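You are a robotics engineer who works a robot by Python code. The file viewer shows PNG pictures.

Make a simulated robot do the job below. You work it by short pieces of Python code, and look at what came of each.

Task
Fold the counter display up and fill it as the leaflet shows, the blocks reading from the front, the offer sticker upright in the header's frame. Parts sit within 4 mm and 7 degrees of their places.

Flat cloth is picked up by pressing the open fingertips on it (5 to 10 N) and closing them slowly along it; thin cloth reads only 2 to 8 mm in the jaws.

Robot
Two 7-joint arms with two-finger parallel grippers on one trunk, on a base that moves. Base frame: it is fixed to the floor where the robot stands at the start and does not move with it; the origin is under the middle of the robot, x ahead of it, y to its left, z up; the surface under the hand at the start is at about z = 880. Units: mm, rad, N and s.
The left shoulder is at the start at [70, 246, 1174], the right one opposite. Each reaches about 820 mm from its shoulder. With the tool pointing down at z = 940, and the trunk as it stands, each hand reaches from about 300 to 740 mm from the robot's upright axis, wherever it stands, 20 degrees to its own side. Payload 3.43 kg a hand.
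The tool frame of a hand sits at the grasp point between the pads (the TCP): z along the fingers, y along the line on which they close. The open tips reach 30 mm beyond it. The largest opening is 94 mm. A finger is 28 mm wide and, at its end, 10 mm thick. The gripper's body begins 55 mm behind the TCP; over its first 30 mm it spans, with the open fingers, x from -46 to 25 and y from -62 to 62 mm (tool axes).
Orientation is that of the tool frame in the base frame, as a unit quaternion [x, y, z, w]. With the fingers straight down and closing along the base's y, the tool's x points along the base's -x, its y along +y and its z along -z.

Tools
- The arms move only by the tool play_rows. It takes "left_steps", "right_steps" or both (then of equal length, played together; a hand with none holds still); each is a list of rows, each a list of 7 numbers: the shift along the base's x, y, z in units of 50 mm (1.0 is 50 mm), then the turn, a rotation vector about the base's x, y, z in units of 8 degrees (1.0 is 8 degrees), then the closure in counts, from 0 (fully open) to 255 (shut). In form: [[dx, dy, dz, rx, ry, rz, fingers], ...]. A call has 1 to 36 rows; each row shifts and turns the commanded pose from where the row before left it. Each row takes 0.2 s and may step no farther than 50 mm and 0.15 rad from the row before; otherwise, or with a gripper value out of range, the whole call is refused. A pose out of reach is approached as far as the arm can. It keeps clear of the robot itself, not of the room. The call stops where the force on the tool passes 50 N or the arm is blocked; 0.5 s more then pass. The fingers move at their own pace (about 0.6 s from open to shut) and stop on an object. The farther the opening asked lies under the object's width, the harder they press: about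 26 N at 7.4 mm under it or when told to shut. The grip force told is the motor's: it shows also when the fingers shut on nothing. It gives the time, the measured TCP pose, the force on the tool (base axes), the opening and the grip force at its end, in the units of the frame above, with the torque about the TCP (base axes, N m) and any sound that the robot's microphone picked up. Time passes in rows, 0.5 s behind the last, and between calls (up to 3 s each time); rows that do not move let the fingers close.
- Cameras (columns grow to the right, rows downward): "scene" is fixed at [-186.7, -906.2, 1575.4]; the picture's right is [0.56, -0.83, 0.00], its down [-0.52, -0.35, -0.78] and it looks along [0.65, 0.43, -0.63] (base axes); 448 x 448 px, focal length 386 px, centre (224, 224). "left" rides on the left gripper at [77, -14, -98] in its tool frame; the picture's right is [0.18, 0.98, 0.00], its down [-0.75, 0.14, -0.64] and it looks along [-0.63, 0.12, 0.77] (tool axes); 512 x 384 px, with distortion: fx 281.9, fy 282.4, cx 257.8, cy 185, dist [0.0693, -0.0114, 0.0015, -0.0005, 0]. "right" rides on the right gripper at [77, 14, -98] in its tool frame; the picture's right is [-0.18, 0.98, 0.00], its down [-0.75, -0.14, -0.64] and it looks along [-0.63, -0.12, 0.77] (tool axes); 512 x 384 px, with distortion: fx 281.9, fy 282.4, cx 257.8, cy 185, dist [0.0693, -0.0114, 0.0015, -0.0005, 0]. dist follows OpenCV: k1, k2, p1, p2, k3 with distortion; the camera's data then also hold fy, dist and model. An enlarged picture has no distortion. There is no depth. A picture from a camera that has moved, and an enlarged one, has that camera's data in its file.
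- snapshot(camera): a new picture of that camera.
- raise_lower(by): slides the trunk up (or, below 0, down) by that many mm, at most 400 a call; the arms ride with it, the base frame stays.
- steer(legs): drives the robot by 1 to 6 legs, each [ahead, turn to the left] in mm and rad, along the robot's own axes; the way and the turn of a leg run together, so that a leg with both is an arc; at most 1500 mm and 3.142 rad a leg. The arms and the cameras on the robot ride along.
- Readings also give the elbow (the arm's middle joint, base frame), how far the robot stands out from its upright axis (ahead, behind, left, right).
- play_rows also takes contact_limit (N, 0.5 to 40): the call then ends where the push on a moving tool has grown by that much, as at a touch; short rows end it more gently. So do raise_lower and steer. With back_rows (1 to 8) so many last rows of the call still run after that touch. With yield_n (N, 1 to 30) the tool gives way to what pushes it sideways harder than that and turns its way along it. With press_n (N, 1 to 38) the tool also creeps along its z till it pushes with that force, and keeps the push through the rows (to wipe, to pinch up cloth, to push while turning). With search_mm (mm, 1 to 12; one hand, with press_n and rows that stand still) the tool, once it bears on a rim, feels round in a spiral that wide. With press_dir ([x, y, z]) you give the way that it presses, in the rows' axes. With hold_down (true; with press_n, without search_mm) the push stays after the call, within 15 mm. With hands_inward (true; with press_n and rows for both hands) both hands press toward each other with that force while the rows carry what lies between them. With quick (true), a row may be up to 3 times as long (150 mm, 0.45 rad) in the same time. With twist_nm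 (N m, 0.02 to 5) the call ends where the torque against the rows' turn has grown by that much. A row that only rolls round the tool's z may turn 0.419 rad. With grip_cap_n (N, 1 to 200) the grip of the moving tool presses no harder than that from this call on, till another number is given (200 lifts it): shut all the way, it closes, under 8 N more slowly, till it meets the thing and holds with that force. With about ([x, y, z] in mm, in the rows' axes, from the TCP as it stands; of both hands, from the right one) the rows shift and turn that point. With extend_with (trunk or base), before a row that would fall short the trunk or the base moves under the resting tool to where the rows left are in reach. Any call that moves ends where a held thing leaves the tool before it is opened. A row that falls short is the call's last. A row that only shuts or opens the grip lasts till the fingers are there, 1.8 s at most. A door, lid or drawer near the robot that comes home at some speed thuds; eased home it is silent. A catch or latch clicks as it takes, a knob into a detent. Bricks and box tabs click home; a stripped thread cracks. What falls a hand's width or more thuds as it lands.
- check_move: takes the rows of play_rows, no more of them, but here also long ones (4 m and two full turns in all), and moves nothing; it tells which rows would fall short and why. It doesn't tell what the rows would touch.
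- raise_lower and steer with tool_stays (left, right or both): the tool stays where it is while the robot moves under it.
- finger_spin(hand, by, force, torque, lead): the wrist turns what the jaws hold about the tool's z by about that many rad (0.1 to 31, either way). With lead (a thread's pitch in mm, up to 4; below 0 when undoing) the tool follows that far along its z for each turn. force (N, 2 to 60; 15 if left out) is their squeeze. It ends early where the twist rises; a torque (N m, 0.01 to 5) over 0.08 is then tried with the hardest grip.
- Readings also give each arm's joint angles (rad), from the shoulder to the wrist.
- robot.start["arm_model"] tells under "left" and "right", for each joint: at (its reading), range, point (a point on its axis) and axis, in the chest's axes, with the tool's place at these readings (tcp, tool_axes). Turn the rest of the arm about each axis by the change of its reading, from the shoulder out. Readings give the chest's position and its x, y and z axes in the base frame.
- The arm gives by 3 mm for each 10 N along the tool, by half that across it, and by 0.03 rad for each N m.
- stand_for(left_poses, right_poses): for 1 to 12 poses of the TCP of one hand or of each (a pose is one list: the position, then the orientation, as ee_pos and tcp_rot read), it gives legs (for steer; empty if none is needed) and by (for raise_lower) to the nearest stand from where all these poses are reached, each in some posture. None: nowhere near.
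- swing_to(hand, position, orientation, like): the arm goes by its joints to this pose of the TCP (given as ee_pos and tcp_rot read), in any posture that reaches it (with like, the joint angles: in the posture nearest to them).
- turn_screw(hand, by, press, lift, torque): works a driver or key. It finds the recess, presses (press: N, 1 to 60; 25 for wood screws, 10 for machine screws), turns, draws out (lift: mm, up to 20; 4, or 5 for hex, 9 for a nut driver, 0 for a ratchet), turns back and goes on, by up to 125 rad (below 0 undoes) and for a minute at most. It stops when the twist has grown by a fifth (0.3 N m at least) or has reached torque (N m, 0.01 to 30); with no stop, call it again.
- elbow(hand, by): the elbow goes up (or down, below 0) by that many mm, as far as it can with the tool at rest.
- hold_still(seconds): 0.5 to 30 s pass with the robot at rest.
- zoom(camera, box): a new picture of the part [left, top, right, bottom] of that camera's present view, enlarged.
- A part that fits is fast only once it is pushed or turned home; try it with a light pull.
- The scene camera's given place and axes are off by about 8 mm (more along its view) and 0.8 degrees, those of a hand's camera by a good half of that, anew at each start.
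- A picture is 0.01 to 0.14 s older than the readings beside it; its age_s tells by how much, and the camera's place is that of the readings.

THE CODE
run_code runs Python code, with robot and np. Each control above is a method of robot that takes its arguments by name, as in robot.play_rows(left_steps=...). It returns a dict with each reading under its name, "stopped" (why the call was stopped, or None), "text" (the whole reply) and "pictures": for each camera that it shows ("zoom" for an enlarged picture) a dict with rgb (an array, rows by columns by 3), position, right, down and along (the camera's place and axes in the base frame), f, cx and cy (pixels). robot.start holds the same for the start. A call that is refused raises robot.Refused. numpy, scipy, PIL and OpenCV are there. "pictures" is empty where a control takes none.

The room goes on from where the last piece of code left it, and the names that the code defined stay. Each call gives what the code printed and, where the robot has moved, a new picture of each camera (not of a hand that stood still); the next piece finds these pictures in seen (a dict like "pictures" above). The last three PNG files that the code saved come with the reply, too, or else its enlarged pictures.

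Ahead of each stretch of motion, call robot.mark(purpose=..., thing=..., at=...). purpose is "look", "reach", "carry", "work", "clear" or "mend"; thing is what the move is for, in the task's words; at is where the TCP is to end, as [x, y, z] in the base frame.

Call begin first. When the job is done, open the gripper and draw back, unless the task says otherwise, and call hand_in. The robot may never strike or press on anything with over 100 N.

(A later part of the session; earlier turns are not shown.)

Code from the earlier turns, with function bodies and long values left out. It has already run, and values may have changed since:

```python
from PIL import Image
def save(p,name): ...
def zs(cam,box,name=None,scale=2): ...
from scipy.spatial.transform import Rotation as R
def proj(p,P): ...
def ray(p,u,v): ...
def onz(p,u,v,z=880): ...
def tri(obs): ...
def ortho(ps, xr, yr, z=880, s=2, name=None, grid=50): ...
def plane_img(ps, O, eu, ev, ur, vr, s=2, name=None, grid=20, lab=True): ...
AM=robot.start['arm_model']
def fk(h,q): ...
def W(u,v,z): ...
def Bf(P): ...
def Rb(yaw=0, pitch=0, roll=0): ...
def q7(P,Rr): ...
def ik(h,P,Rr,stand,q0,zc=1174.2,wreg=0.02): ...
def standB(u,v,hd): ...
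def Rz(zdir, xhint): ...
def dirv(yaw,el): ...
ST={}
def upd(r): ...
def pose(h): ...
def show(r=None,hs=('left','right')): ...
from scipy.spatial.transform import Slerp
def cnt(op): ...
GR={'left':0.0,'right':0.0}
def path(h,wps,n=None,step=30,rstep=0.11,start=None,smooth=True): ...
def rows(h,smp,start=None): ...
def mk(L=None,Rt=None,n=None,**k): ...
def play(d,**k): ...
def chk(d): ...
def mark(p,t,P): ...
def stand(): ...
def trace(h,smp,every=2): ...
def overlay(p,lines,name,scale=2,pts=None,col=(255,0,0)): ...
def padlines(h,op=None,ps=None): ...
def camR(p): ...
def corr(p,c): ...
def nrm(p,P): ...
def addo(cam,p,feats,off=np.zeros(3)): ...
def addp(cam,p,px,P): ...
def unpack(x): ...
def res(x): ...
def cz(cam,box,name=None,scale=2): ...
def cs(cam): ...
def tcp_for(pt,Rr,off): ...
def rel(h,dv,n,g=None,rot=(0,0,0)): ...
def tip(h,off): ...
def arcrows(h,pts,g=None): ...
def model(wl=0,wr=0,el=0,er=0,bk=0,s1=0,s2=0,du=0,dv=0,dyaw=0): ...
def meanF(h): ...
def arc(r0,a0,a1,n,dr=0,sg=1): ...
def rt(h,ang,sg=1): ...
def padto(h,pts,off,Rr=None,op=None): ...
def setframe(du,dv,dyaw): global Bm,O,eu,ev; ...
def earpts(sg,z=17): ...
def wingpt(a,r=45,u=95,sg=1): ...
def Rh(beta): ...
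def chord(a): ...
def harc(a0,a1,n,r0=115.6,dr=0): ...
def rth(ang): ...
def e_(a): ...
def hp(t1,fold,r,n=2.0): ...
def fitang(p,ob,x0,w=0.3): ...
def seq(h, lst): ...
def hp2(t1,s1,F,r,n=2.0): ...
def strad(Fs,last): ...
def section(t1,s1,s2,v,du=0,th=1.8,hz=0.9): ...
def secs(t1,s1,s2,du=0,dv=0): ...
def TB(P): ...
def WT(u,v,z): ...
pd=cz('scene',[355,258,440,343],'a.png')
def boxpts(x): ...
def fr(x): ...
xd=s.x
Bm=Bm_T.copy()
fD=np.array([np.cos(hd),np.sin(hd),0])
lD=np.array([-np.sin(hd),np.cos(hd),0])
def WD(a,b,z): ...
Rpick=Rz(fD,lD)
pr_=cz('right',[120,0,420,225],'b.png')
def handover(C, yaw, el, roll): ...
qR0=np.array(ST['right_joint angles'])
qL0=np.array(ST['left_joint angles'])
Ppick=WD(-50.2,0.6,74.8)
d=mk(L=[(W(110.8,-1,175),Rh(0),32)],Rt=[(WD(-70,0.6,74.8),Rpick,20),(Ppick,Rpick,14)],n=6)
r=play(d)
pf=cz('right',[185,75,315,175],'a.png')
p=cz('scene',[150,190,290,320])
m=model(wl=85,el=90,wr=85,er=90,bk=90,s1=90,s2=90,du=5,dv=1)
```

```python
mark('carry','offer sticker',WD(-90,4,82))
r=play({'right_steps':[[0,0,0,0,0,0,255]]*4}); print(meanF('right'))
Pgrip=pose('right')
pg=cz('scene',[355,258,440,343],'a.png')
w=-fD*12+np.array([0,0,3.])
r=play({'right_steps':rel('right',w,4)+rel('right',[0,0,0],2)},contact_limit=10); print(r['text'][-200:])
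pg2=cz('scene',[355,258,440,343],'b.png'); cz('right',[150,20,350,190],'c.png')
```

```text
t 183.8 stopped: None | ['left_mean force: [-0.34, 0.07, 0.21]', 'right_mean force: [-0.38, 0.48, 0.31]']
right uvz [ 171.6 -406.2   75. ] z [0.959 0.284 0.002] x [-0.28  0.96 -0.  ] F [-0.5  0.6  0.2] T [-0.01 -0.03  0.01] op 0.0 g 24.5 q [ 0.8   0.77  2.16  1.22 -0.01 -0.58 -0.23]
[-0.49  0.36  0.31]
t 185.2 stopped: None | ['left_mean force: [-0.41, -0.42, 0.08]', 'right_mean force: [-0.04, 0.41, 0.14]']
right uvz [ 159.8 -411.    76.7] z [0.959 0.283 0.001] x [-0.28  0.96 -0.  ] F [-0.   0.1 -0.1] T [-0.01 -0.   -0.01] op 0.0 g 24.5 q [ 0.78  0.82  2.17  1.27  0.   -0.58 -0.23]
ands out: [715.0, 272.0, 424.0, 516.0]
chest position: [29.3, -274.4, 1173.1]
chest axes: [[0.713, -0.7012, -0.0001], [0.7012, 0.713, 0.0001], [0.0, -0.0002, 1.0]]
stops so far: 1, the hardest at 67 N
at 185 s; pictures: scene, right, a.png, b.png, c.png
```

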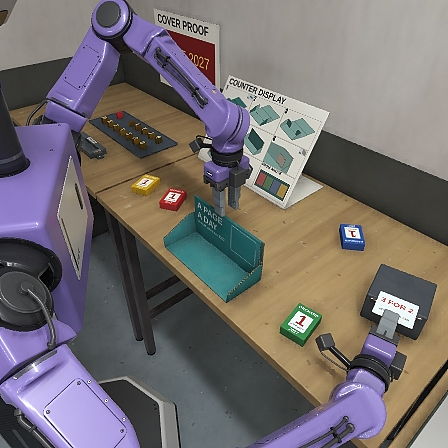

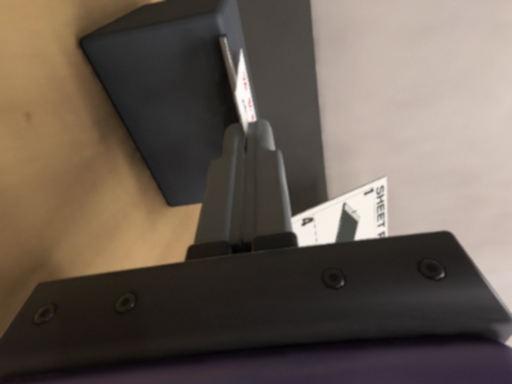

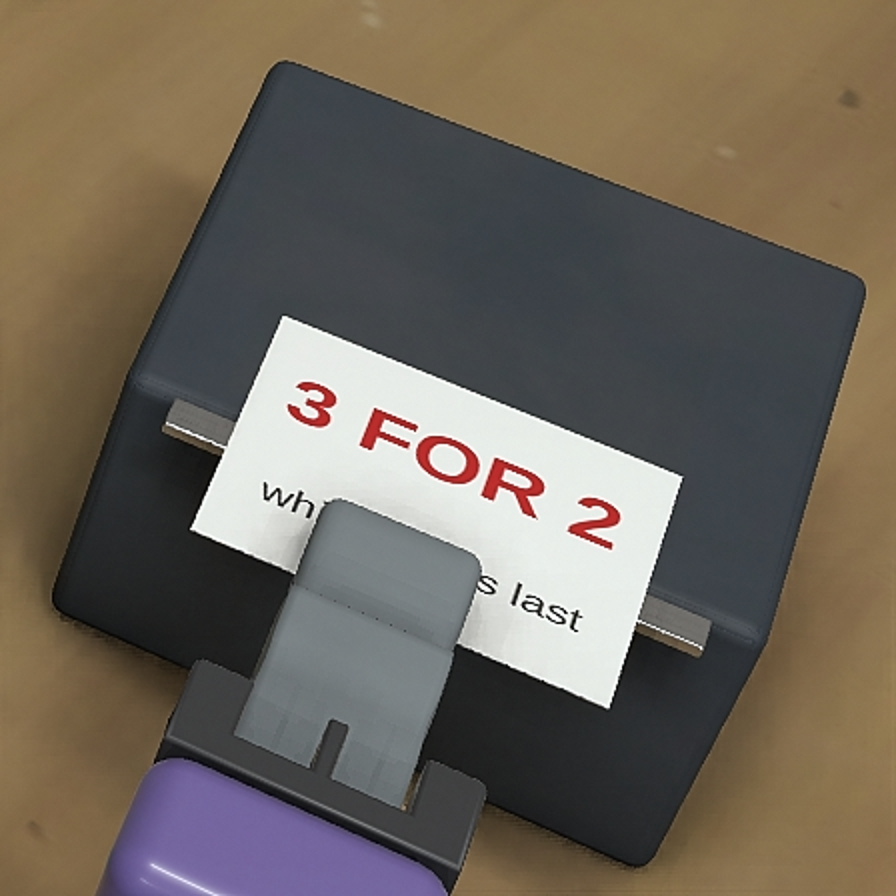

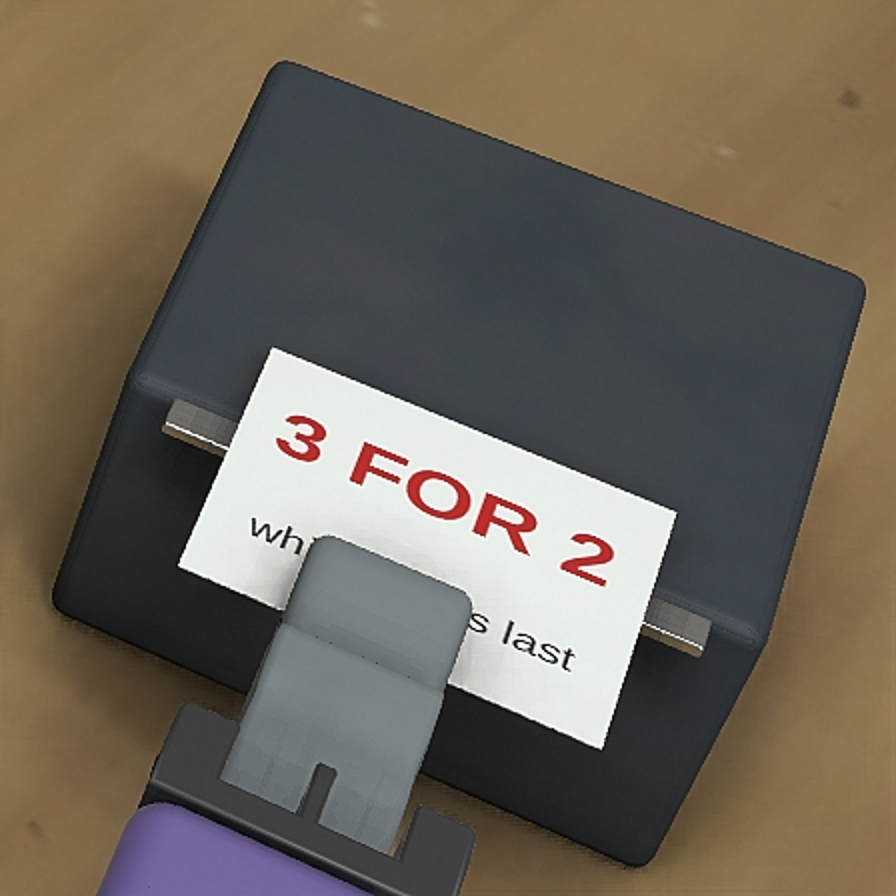

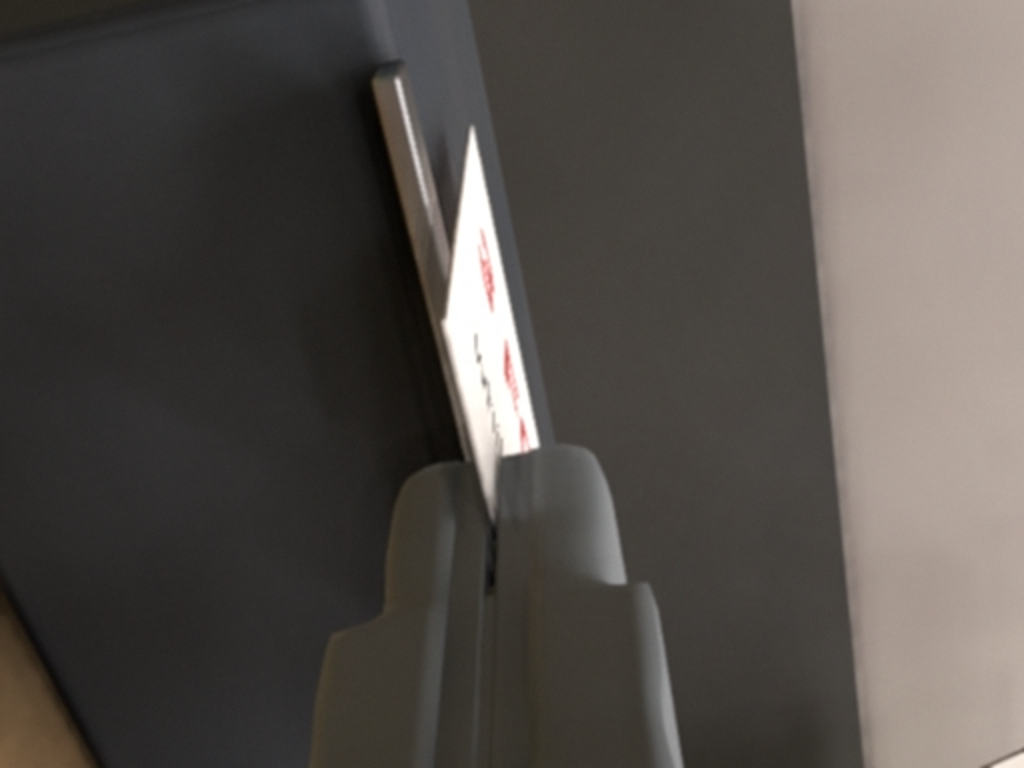

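```python
import inspect
show()
cs('scene'); cs('right'); cs('left')
```

```text
left uvz [109.1   1.5 172.9] z [-0.003 -0.    -1.   ] x [ 0.  1. -0.] F [0.3 0.2 0.5] T [-0.04 -0.01 -0.02] op 31.8 g 0.1 q [ 2.52  0.44  0.74  1.96 -0.46 -1.28  0.25]
right uvz [ 159.8 -411.    76.7] z [0.959 0.283 0.001] x [-0.28  0.96 -0.  ] F [-0.   0.1 -0.1] T [-0.01 -0.   -0.01] op 0.0 g 24.5 q [ 0.78  0.82  2.17  1.27  0.   -0.58 -0.23]
at 185 s; pictures: none, as the robot has not moved
```

```python
ps=cs('scene'); pr=cs('right'); pl=cs('left')
for p,n in((ps,'s.png'),(pr,'r.png'),(pl,'l.png')):
    im=Image.fromarray(np.asarray(p['rgb']).astype(np.uint8)); im.resize((im.width*2,im.height*2),Image.BICUBIC).save(n)
import os; print(os.getcwd()); print(sorted(os.listdir('.'))[:200])
```

```text
/workdir/runs/start0
['.link', '.mark', '.new', '.shown', 'a.png', 'b.png', 'c.png', 'l.png', 'now.json', 'pics', 'printed.txt', 'r.png', 's.png', 'z1.png', 'z2.png']
at 185 s; pictures: s.png, r.png, l.png
```

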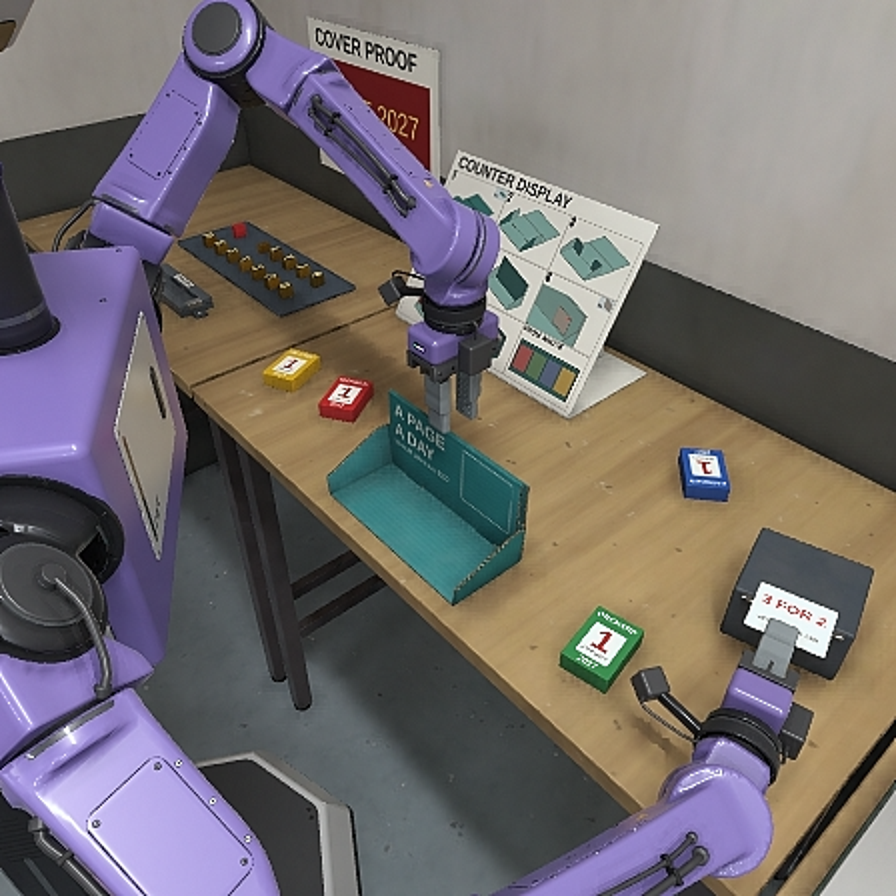

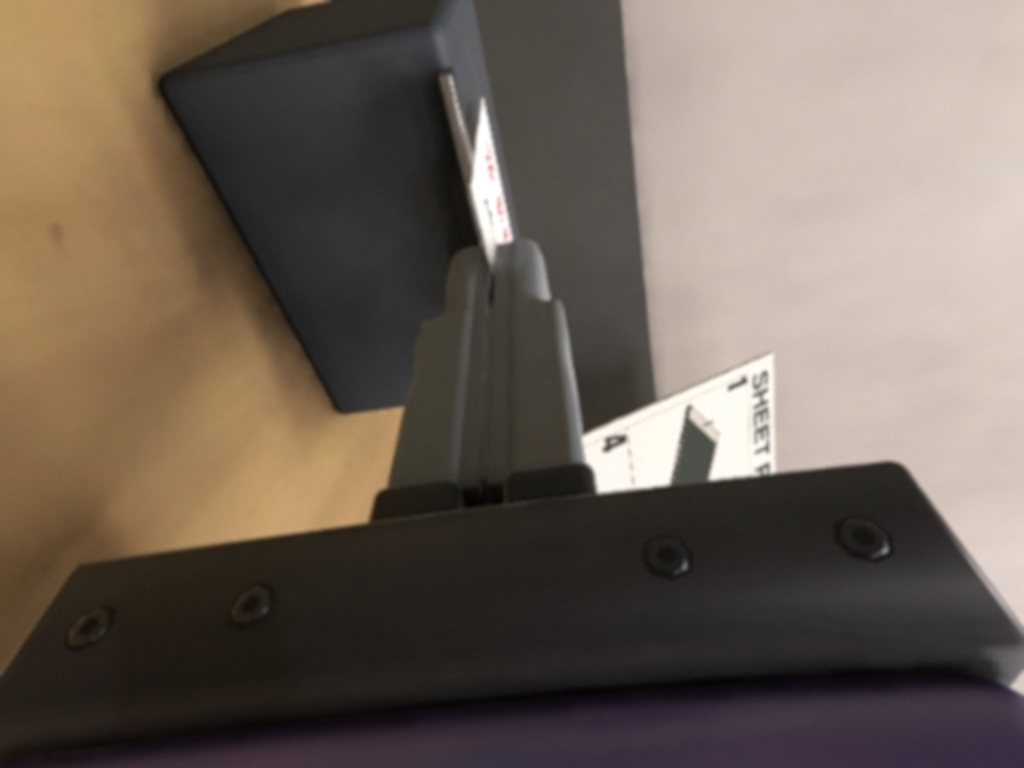

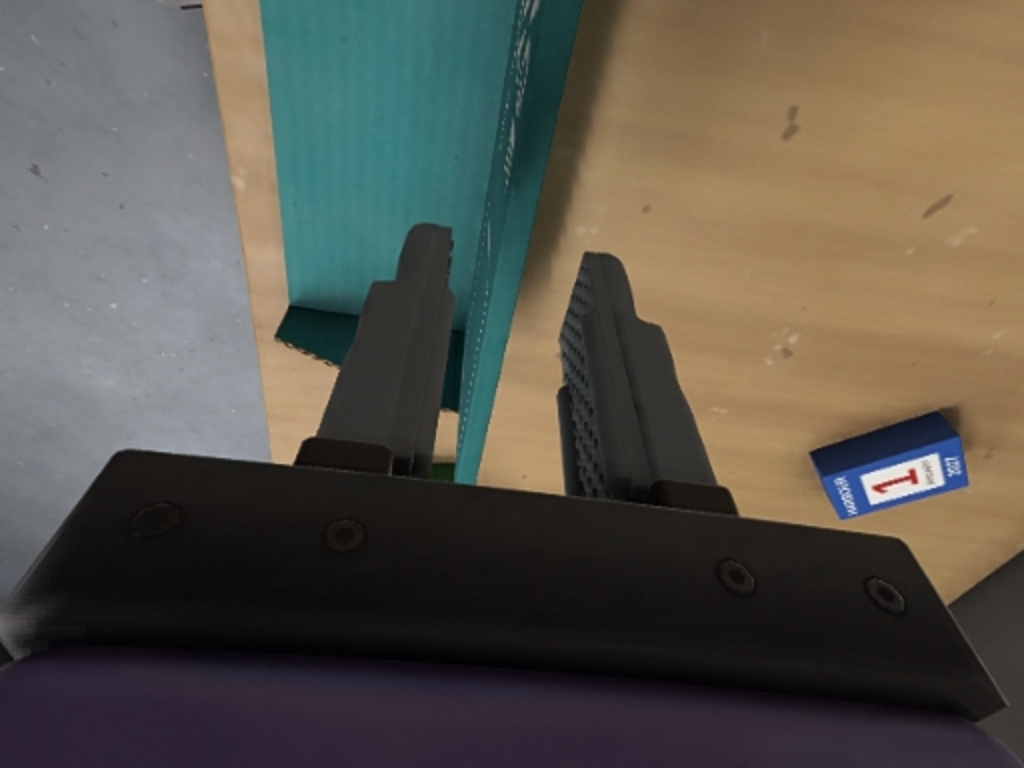

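```python
a=cz('scene',(240,130,320,210),'a.png',2)
b=cz('scene',(180,185,280,285),'b.png',2)
c=cz('scene',(355,265,445,355),'c.png',2)
```

```text
at 185 s; pictures: a.png, b.png, c.png
```

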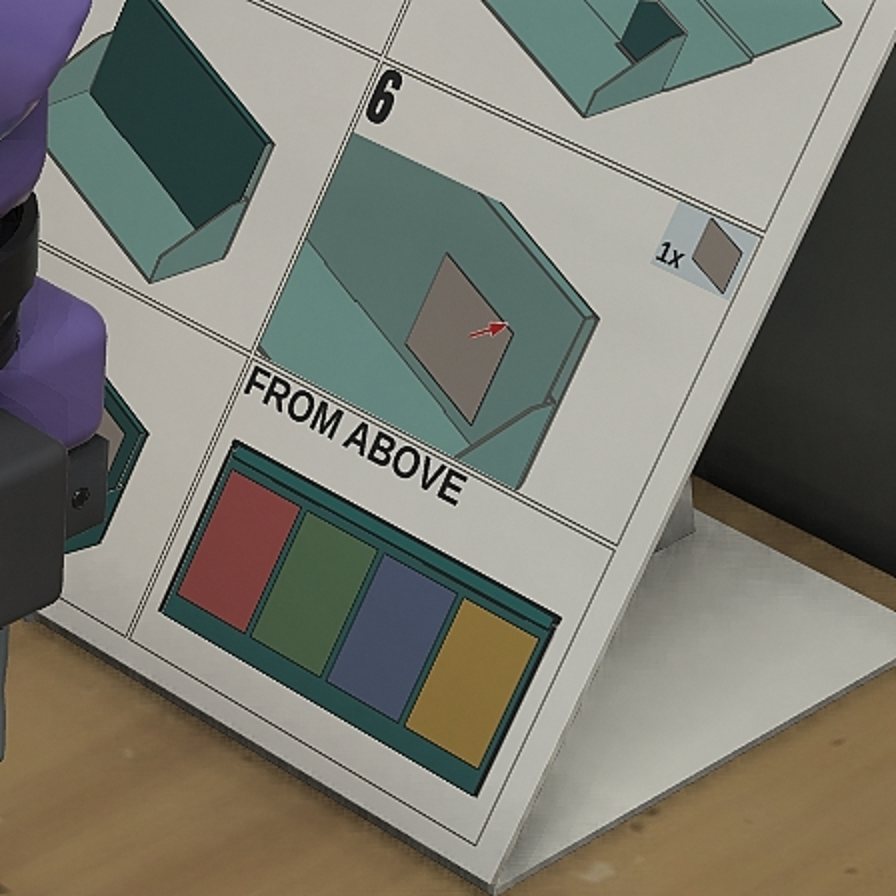

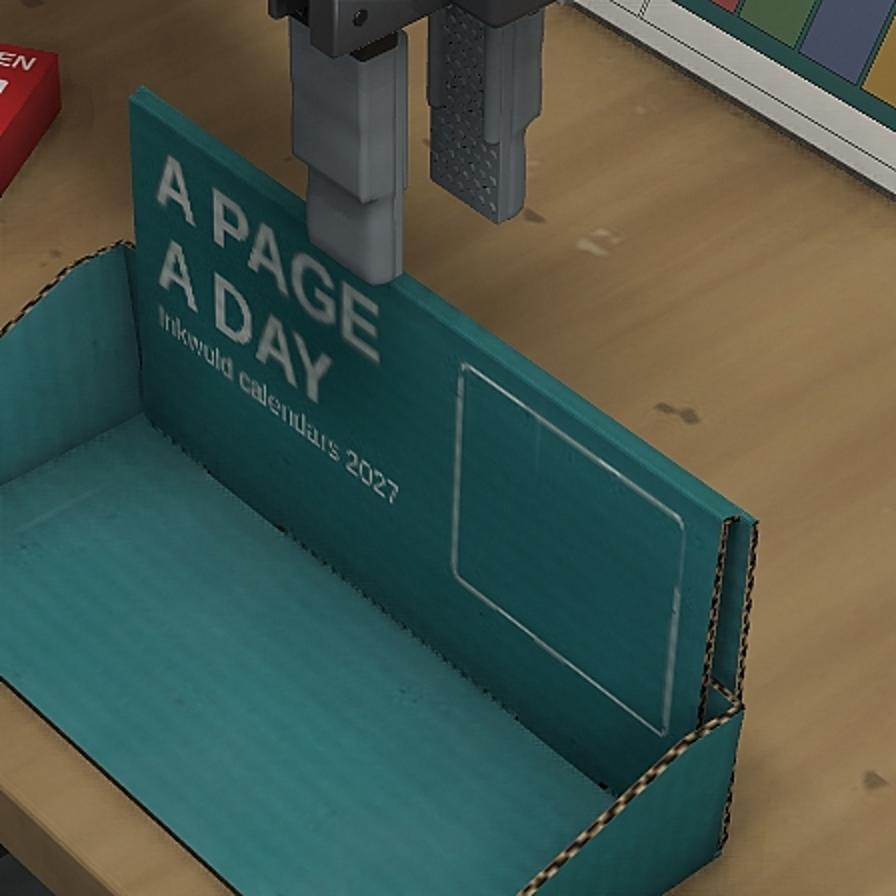

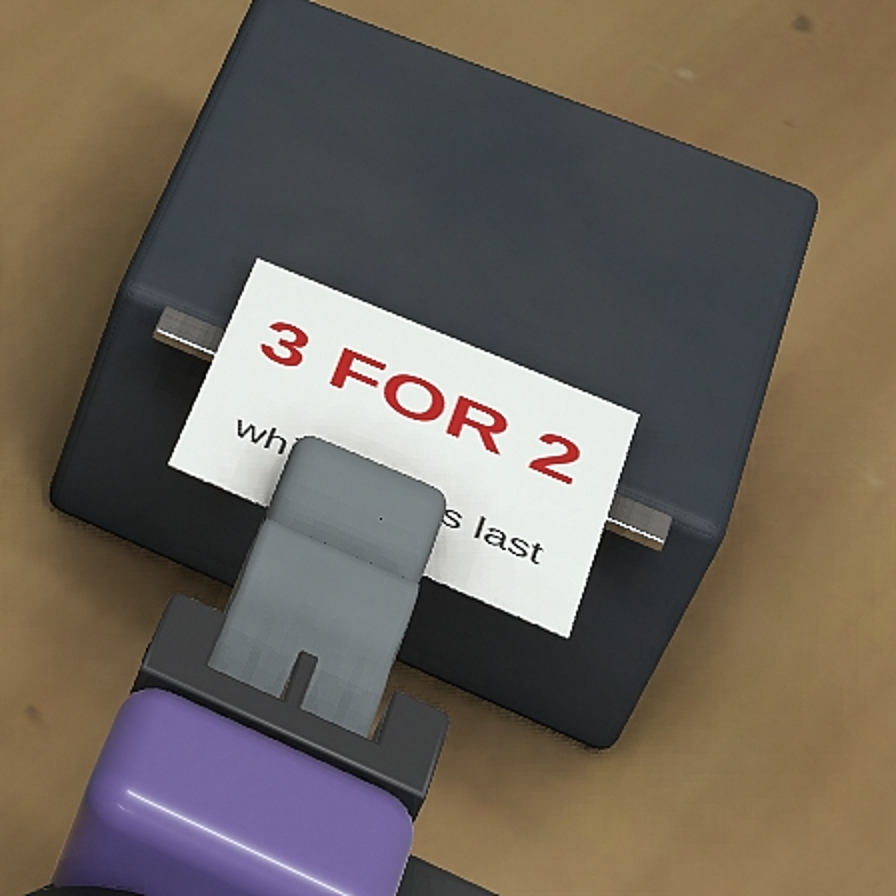

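```python
print(AM['right']['range']); print(AM['left']['range'])
qR=np.array(ST['right_joint angles']); qL=np.array(ST['left_joint angles'])
zc=ST['chest position'][2]
def evalpose(h,P,Rr,q0,lab=''):
    q,e,m,pts=ik(h,P,Rr,stand(),q0,zc,wreg=0.05)
    print(lab,h,'tcp',np.round(Bf(P)),'err %.1f marg %.2f'%(e,m),np.round(q,2),'elb',np.round(Bf(pts[3])),'wr',np.round(Bf(pts[5])))
    return q
for C,yaw,el,roll in [((60,-200,250),50,45,-30),((40,-200,230),60,35,-45),((60,-190,260),65,30,-50),((70,-170,250),75,20,-60),((70,-170,260),70,25,-45),((60,-180,280),70,35,-60),((80,-160,240),80,10,-60)]:
    (Pr,Rr),(Pl,Rl)=handover(C,yaw,el,roll)
    print(C,yaw,el,roll,'rot r %.0f, l %.0f'%(np.degrees((Rr*pose('right')[1].inv()).magnitude()),np.degrees((Rl*Rh(-15).inv()).magnitude())),'print normal',np.round(Bm.T@Rr.apply([0,1,0]),2))
    evalpose('right',Pr,Rr,qR); evalpose('left',Pl,Rl,qL)
print('scene cam',np.round(Bf(ps['position'])))
# straddle poses for right hand
for el in (0,15,30,45):
    Rs_=Rz(dirv(90,el),(0,0,1))
    evalpose('right',W(100,-95,85),Rs_,qR,'straddle %d'%el)
evalpose('left',W(85,-64,125),Rh(-15),qL,'apply')
```

```text
[[-1.15192, 2.96706], [-0.40143, 2.56563], [-2.56563, 2.56563], [0.03491, 2.51327], [-2.86234, 2.86234], [-2.86234, 2.86234], [-3.00197, 3.00197]]
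[[-1.15192, 2.96706], [-0.40143, 2.56563], [-2.56563, 2.56563], [0.03491, 2.51327], [-2.86234, 2.86234], [-2.86234, 2.86234], [-3.00197, 3.00197]]
(60, -200, 250) 50 45 -30 rot r 56, l 61 print normal [-0.78 -0.15  0.61]
 right tcp [  38. -226.  216.] err 0.0 marg 0.44 [ 0.64  0.89  2.12  1.76  0.85 -1.27 -1.  ] elb [-375. -379.  139.] wr [ -48. -329.   82.]
 left tcp [  83. -173.  285.] err 0.0 marg 0.77 [ 2.19  0.4   1.11  1.49  0.01 -1.15  0.28] elb [100. 258. 444.] wr [169. -70. 420.]
(40, -200, 230) 60 35 -45 rot r 61, l 67 print normal [-0.82  0.    0.58]
 right tcp [  20. -234.  202.] err 0.0 marg 0.48 [ 0.7   0.98  2.09  1.72  0.69 -1.35 -0.97] elb [-385. -392.  162.] wr [ -58. -369.   94.]
 left tcp [  60. -165.  259.] err 0.0 marg 0.73 [ 2.12  0.57  1.15  1.79 -0.22 -0.73  0.03] elb [118. 302. 416.] wr [138. -30. 368.]
(60, -190, 260) 65 30 -50 rot r 65, l 71 print normal [-0.83  0.03  0.56]
 right tcp [  42. -228.  236.] err 0.0 marg 0.48 [ 0.83  0.93  2.08  1.68  0.57 -1.31 -0.87] elb [-361. -396.  173.] wr [ -27. -377.  141.]
 left tcp [  78. -151.  285.] err 0.0 marg 0.68 [ 2.13  0.68  1.18  1.84 -0.24 -0.67 -0.03] elb [118. 331. 411.] wr [148.  -2. 380.]
(70, -170, 250) 75 20 -60 rot r 76, l 78 print normal [-0.88  0.06  0.47]
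 right tcp [  58. -214.  234.] err 0.0 marg 0.52 [ 0.97  0.83  2.05  1.54  0.4  -1.46 -0.76] elb [-323. -393.  181.] wr [  12. -386.  169.]
 left tcp [  82. -125.  267.] err 0.0 marg 0.45 [ 2.03  0.87  1.2   2.07 -0.51 -0.32 -0.18] elb [121. 381. 374.] wr [128.  48. 332.]
(70, -170, 260) 70 25 -45 rot r 65, l 78 print normal [-0.77 -0.04  0.64]
 right tcp [  55. -211.  240.] err 0.0 marg 0.51 [ 0.91  0.87  2.06  1.63  0.47 -1.34 -0.65] elb [-338. -395.  177.] wr [  -4. -373.  159.]
 left tcp [  85. -127.  281.] err 0.0 marg 0.55 [ 2.13  0.8   1.14  1.97 -0.28 -0.51  0.  ] elb [116. 367. 399.] wr [144.  34. 361.]
(60, -180, 280) 70 35 -60 rot r 73, l 63 print normal [-0.91  0.03  0.41]
 right tcp [  47. -217.  252.] err 0.0 marg 0.46 [ 0.84  0.85  2.1   1.64  0.62 -1.39 -0.98] elb [-341. -389.  163.] wr [  -7. -363.  144.]
 left tcp [  74. -142.  309.] err 0.0 marg 0.64 [ 2.27  0.67  1.14  1.88 -0.35 -0.69  0.05] elb [102. 339. 440.] wr [127.   5. 418.]
(80, -160, 240) 80 10 -60 rot r 82, l 88 print normal [-0.87  0.06  0.49]
 right tcp [  72. -207.  232.] err 0.0 marg 0.56 [ 1.08  0.76  2.01  1.45  0.28 -1.56 -0.6 ] elb [-297. -392.  197.] wr [  39. -391.  199.]
 left tcp [  89. -112.  249.] err 0.0 marg 0.35 [ 1.73  1.    1.37  2.16 -0.67 -0.12 -0.29] elb [123. 407. 315.] wr [121.  73. 282.]
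scene cam [-377. -550.  691.]
straddle 0 right tcp [100. -95.  85.] err 0.0 marg 0.84 [ 1.2   0.44  1.53  1.18  0.3  -1.56  1.71] elb [-213. -342.  192.] wr [ 100. -285.   85.]
straddle 15 right tcp [100. -95.  85.] err 0.0 marg 0.88 [ 1.38  0.48  1.39  1.3   0.14 -1.39  1.74] elb [-210. -356.  237.] wr [ 100. -279.  134.]
straddle 30 right tcp [100. -95.  85.] err 0.0 marg 0.86 [ 1.59  0.46  1.22  1.4   0.   -1.25  1.8 ] elb [-203. -357.  288.] wr [ 100. -260.  180.]
straddle 45 right tcp [100. -95.  85.] err 0.0 marg 0.78 [ 1.83  0.37  1.01  1.48 -0.07 -1.13  1.87] elb [-190. -339.  348.] wr [ 100. -229.  219.]
apply left tcp [ 85. -64. 125.] err 0.0 marg 0.55 [ 2.41  0.16  0.82  1.94 -0.8  -1.14  0.61] elb [ 47. 215. 495.] wr [ 36. -64. 309.]
at 185 s; pictures: none, as the robot has not moved
```

```python
HC=(50,-195,250)
(Pr,Rr_),(Pl,Rl_)=handover(HC,58,40,-45)
print('camR',np.round(Bf(Pr+Rr_.apply([77,14,-98]))),'camL',np.round(Bf(Pl+Rl_.apply([77,-14,-98]))),'normal',np.round(Bm.T@Rr_.apply([0,1,0]),2))
P0,R0=pose('right')
wR=[(P0+R0.apply([0,14,-22]),R0,None),(W(105,-385,135),Slerp([0,1],R.concatenate([R0,Rr_]))(0.25),None),(Pr,Rr_,None)]
Plpre=Pl-Rl_.apply([0,0,45])
PL0,RL0=pose('left')
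wL=[(W(110,-15,235),Slerp([0,1],R.concatenate([RL0,Rl_]))(0.15),26),(Plpre,Rl_,22)]
n=16
sR=path('right',wR,n=n); sL=path('left',wL,n=n)
trace('right',sR,3); trace('left',sL,3)
for (a,ra,_),(b,rb,_) in zip(sR,sL):
    print(np.round(Bf(a)),np.round(Bf(a+ra.apply([77,14,-98]))),np.round(Bf(a+ra.apply([0,0,-190]))),'|',np.round(Bf(b+rb.apply([0,0,30]))),np.round(Bf(b+rb.apply([77,-14,-98]))))
d=dict(right_steps=rows('right',sR),left_steps=rows('left',sL)); chk(d); print(GR)
```

```text
camR [ -49. -231.  122.] camL [ 71. -40. 311.] normal [-0.84 -0.01  0.54]
0 [ 142. -416.   87.] err 0.0 marg 0.45 [ 0.8   0.9   2.11  1.34  0.11 -0.56 -0.29] elb [-357. -392.  164.] d 526
3 [ 113. -397.  124.] err 0.0 marg 0.51 [ 0.8   1.    2.06  1.46  0.47 -0.71 -0.58] elb [-381. -400.  179.] d 505
6 [  90. -362.  154.] err 0.0 marg 0.59 [ 0.83  1.05  1.97  1.55  0.73 -0.9  -0.8 ] elb [-390. -404.  188.] d 488
9 [  68. -323.  181.] err 0.0 marg 0.67 [ 0.87  1.06  1.9   1.63  0.87 -1.09 -0.94] elb [-390. -406.  193.] d 473
12 [  48. -278.  203.] err 0.0 marg 0.73 [ 0.91  1.04  1.84  1.69  0.95 -1.26 -1.04] elb [-382. -406.  194.] d 460
15 [  31. -226.  219.] err 0.0 marg 0.77 [ 0.94  0.98  1.79  1.74  0.97 -1.39 -1.15] elb [-365. -403.  189.] d 449
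0 [110.  -2. 192.] err 0.0 marg 0.45 [ 2.52  0.49  0.79  1.95 -0.43 -1.35  0.28] elb [ 63. 315. 495.] d 402
3 [110. -16. 237.] err 0.0 marg 0.51 [ 2.46  0.59  0.94  1.87 -0.36 -1.48  0.35] elb [ 76. 333. 478.] d 420
6 [109. -37. 265.] err 0.0 marg 0.60 [ 2.37  0.66  1.07  1.81 -0.32 -1.47  0.36] elb [ 89. 344. 458.] d 434
9 [104. -63. 289.] err 0.0 marg 0.68 [ 2.29  0.68  1.17  1.76 -0.28 -1.4   0.35] elb [ 99. 344. 443.] d 445
12 [ 97. -95. 305.] err 0.0 marg 0.76 [ 2.2   0.68  1.25  1.72 -0.26 -1.26  0.32] elb [109. 336. 429.] d 454
15 [  89. -133.  311.] err 0.0 marg 0.82 [ 2.11  0.65  1.31  1.69 -0.26 -1.07  0.26] elb [119. 322. 412.] d 459
[ 142. -416.   87.] [  27. -370.  101.] [ -40. -470.   87.] | [109.  -3. 162.] [ 98.  78. 288.]
[ 132. -417.   99.] [  15. -372.  107.] [ -49. -474.   91.] | [109.  -8. 180.] [ 99.  76. 304.]
[ 122. -409.  112.] [   4. -368.  111.] [ -57. -471.   92.] | [108. -13. 196.] [100.  74. 318.]
[ 113. -397.  124.] [  -6. -359.  115.] [ -62. -464.   94.] | [107. -20. 208.] [102.  71. 327.]
[ 105. -385.  135.] [ -14. -350.  118.] [ -66. -457.   94.] | [106. -27. 218.] [104.  69. 333.]
[  98. -374.  145.] [ -21. -343.  119.] [ -68. -451.   94.] | [105. -35. 227.] [105.  66. 338.]
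[  90. -362.  154.] [ -27. -334.  120.] [ -70. -444.   93.] | [103. -44. 237.] [106.  62. 342.]
[  83. -350.  163.] [ -33. -326.  121.] [ -71. -437.   93.] | [101. -54. 246.] [106.  58. 346.]
[  75. -337.  172.] [ -38. -316.  122.] [ -70. -429.   93.] | [ 98. -64. 255.] [106.  52. 349.]
[  68. -323.  181.] [ -42. -307.  123.] [ -70. -420.   93.] | [ 96. -75. 263.] [105.  46. 351.]
[  61. -309.  189.] [ -45. -296.  123.] [ -68. -411.   94.] | [ 93. -86. 270.] [103.  39. 352.]
[  54. -294.  196.] [ -48. -285.  123.] [ -65. -401.   94.] | [ 90. -98. 276.] [101.  31. 352.]
[  48. -278.  203.] [ -49. -273.  123.] [ -62. -389.   95.] | [  87. -111.  282.] [ 99.  22. 351.]
[  42. -262.  209.] [ -50. -260.  123.] [ -58. -377.   95.] | [  84. -124.  286.] [ 96.  12. 349.]
[  36. -244.  214.] [ -50. -246.  123.] [ -53. -364.   96.] | [  80. -138.  290.] [ 93.   1. 345.]
[  31. -226.  219.] [ -49. -231.  122.] [ -47. -350.   97.] | [  76. -153.  292.] [ 89. -11. 340.]
16 rows: every row is in reach
{'left': 168.0, 'right': 255.0}
at 185 s; pictures: scene
```

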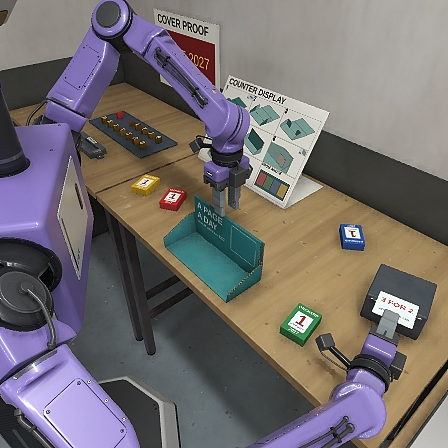

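```python
mark('carry','offer sticker',Pr)
r=play(d)
ps=cs('scene')
Cw=W(*HC); c0=proj(ps,Cw); print(c0)
a=cz('scene',(c0[0]-45,c0[1]-45,c0[0]+45,c0[1]+45),'a.png',2)
```

```text
t 189.0 stopped: None | []
left uvz [  89.4 -135.6  311.8] z [-0.399 -0.648 -0.648] x [-0.36  0.76 -0.54] F [-0.7 -0.7  0.2] T [0.04 0.01 0.03] op 22.6 g 0.0 q [ 2.31  0.56  1.06  1.68 -0.   -1.    0.05]
right uvz [  32.3 -226.7  217.6] z [0.403 0.649 0.645] x [-0.36  0.76 -0.54] F [-0.7  0.7  0.3] T [ 0.01 -0.04  0.01] op 0.0 g 24.6 q [ 0.66  0.91  2.15  1.73  0.72 -1.31 -1.02]
[273.19368087 224.87637034]
at 189 s; pictures: scene, right, left, a.png
```

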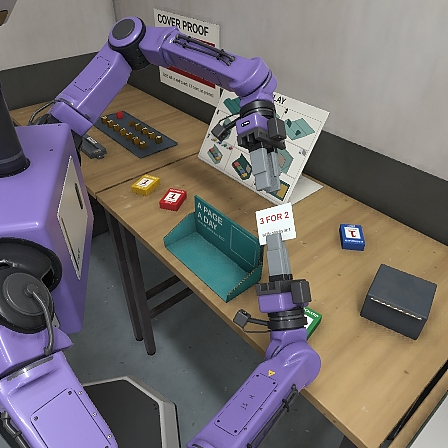

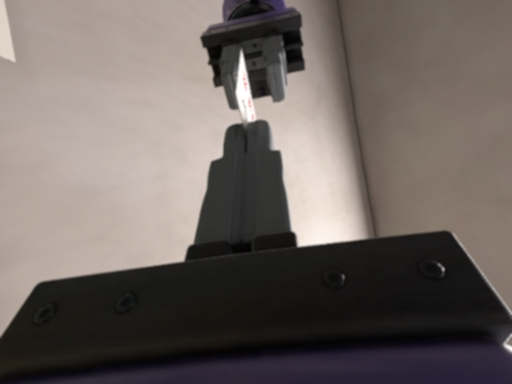

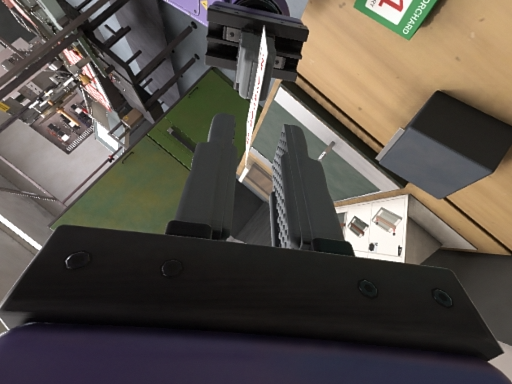

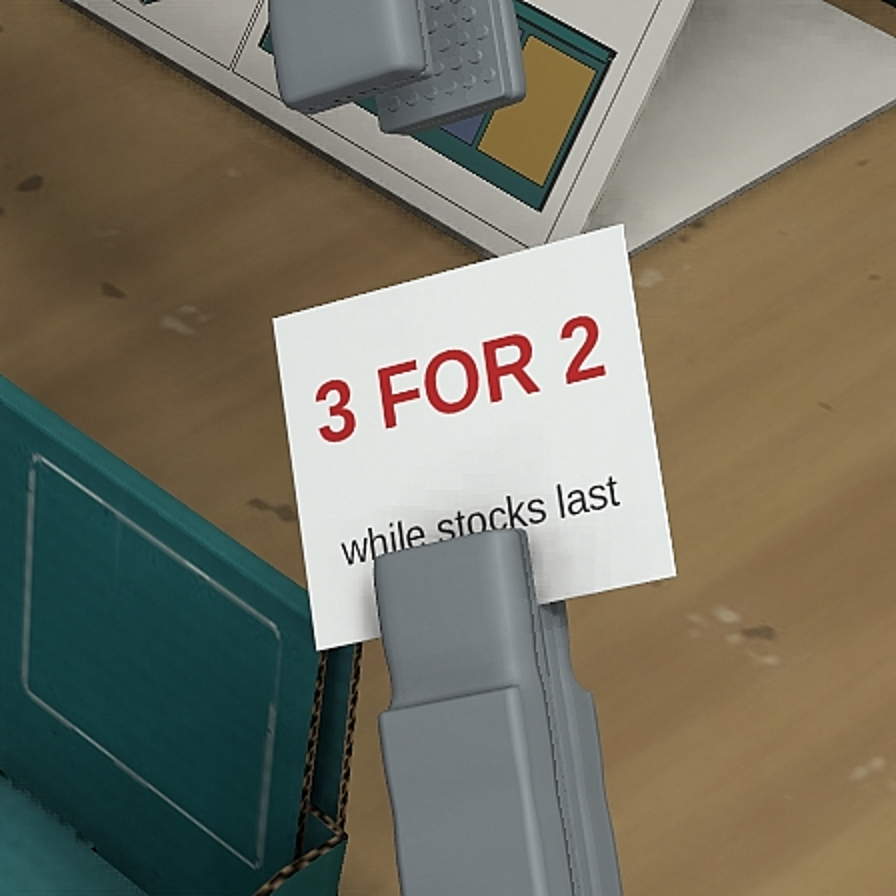

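```python
def onplane(p,u,v,P0,n):
    d_=ray(p,u,v); t=((P0-p['position'])@n)/(d_@n); return p['position']+t*d_
PR,RR=pose('right'); PL,RL=pose('left')
cor=[(273,318),(623,225),(677,575),(317,651)]
X=np.array([onplane(a,x/2,y/2,PR,RR.apply([0,1,0])) for x,y in cor])
print(np.round(RR.inv().apply(X-PR),1)); print(np.round(RL.inv().apply(X-PL),1))
print([round(np.linalg.norm(X[i]-X[(i+1)%4]),1) for i in range(4)])
zl=cz('left',(190,10,330,200))
overlay(zl,[list(X)+[X[0]]]+padlines('left')+padlines('right'),'b.png')
zr=cz('right',(190,10,330,150))
overlay(zr,[list(X)+[X[0]]]+padlines('left')+padlines('right'),'c.png')
overlay(a,padlines('left')+padlines('right'),'a.png')
```

```text
[[ 35.3  -0.   81.5]
 [-40.6  -0.   80.8]
 [-40.5  -0.   17.3]
 [ 35.7  -0.   17.3]]
[[ 37.4   1.1  61.5]
 [-38.5   1.3  62. ]
 [-38.5   1.  125.6]
 [ 37.8   0.8 125.7]]
[np.float64(75.9), np.float64(63.6), np.float64(76.2), np.float64(64.2)]
at 189 s; pictures: b.png, c.png, a.png
```

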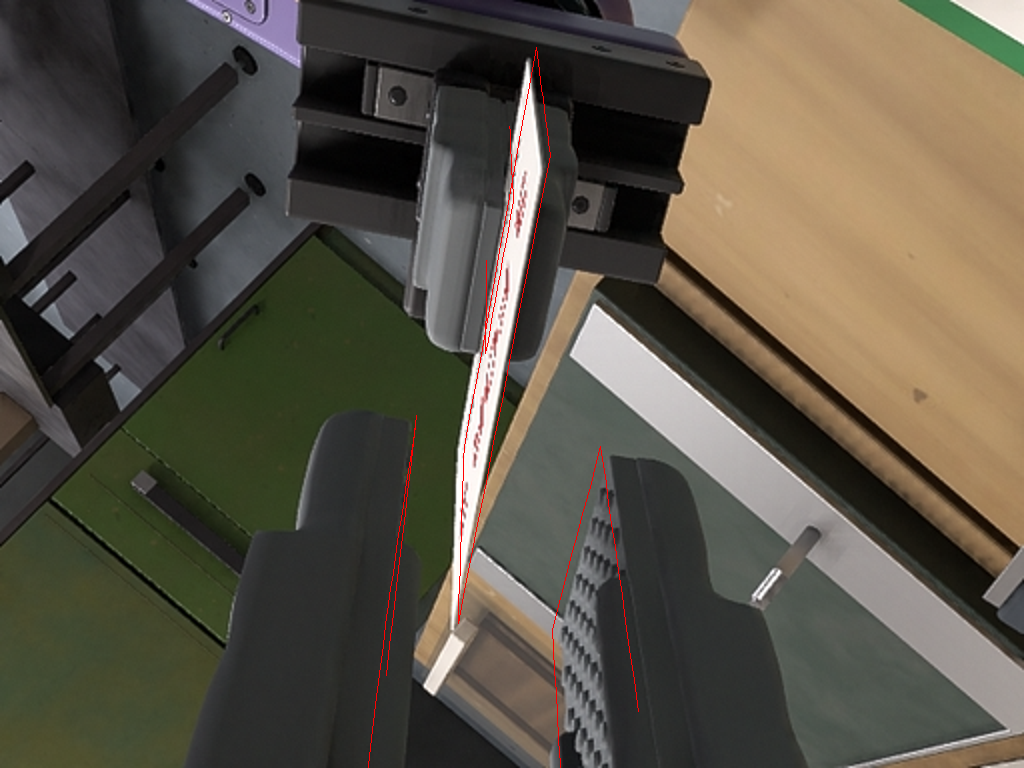

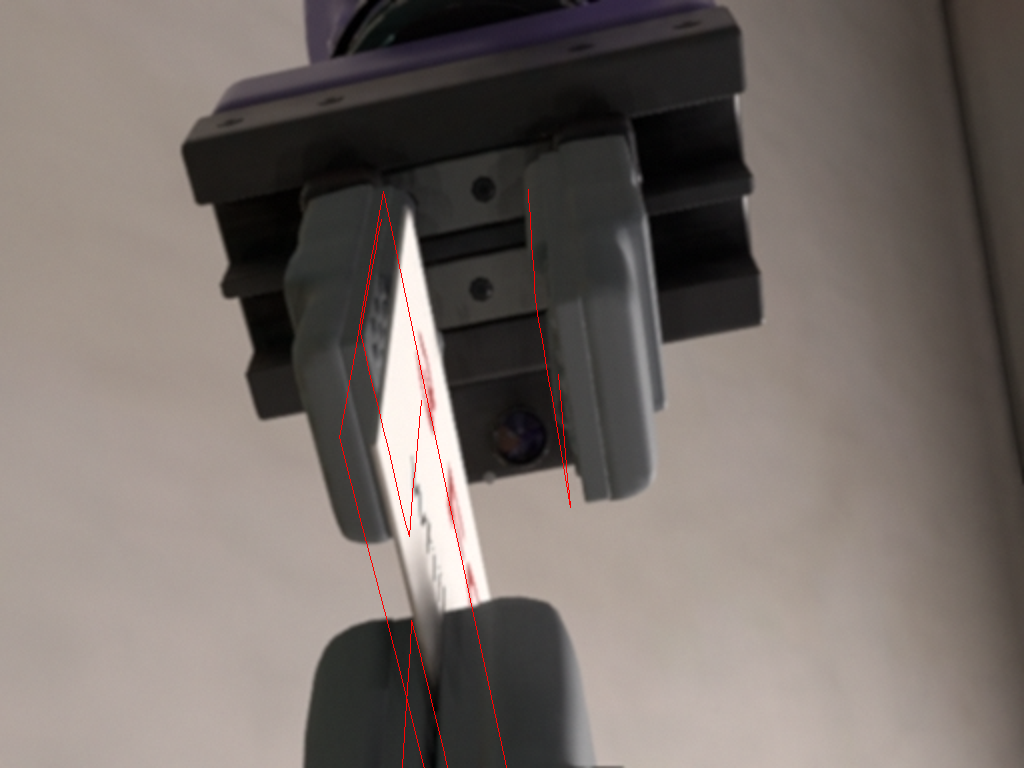

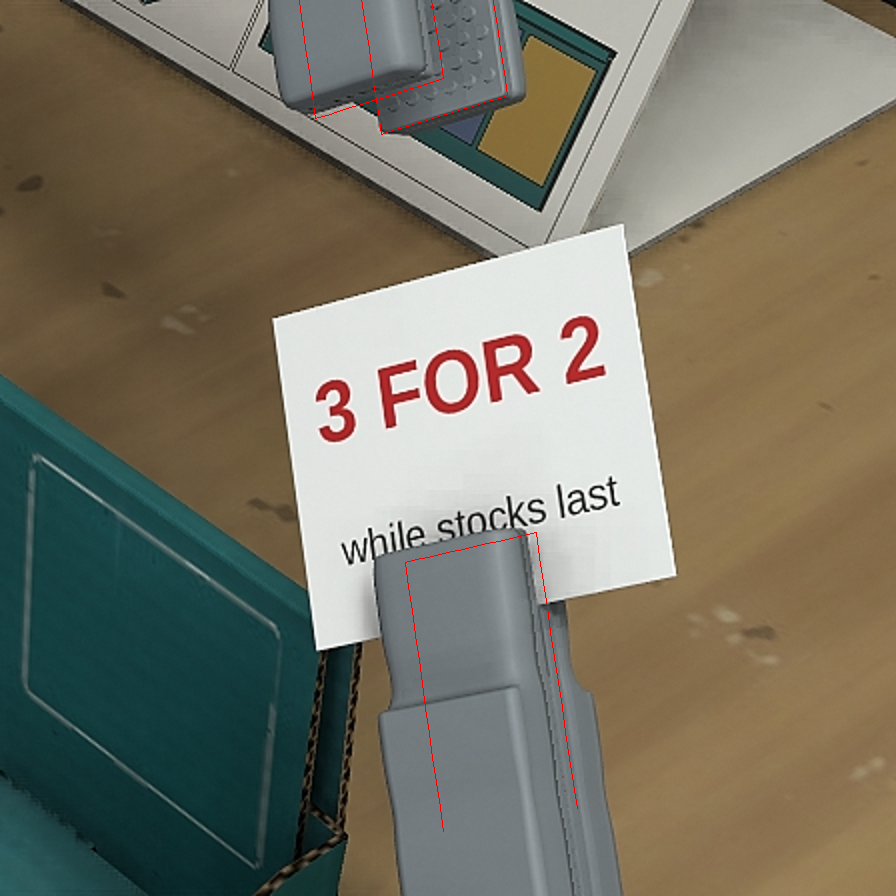

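```python
PL,RL=pose('left')
Pg=PL+RL.apply([-0.4,0.6,41.5])
mark('reach','offer sticker',Pg)
lst=[(PL+(Pg-PL)*f,RL,op) for f,op in ((0.3,20),(0.6,17),(0.82,14),(0.95,11),(1,9),(1,9))]
r=play(dict(left_steps=seq('left',lst)))
PL,RL=pose('left'); print(np.round(RL.inv().apply(X-PL),1))
zl=cz('left',(190,40,330,180))
overlay(zl,[list(X)+[X[0]]]+padlines('left'),'b.png')
a=cz('scene',(c0[0]-45,c0[1]-45,c0[0]+45,c0[1]+45),'a.png',2)
```

```text
t 190.9 stopped: None | []
left uvz [  73.3 -164.3  284.4] z [-0.403 -0.647 -0.647] x [-0.36  0.76 -0.54] F [-0.4  0.2  0.2] T [-0.02 -0.01  0.  ] op 9.5 g 0.1 q [ 2.26  0.48  1.05  1.67 -0.03 -0.9   0.02]
[[ 38.7   0.7  18.7]
 [-37.2   0.8  19.2]
 [-37.3   0.7  82.7]
 [ 39.    0.6  82.9]]
at 191 s; pictures: scene, left, b.png, a.png
```

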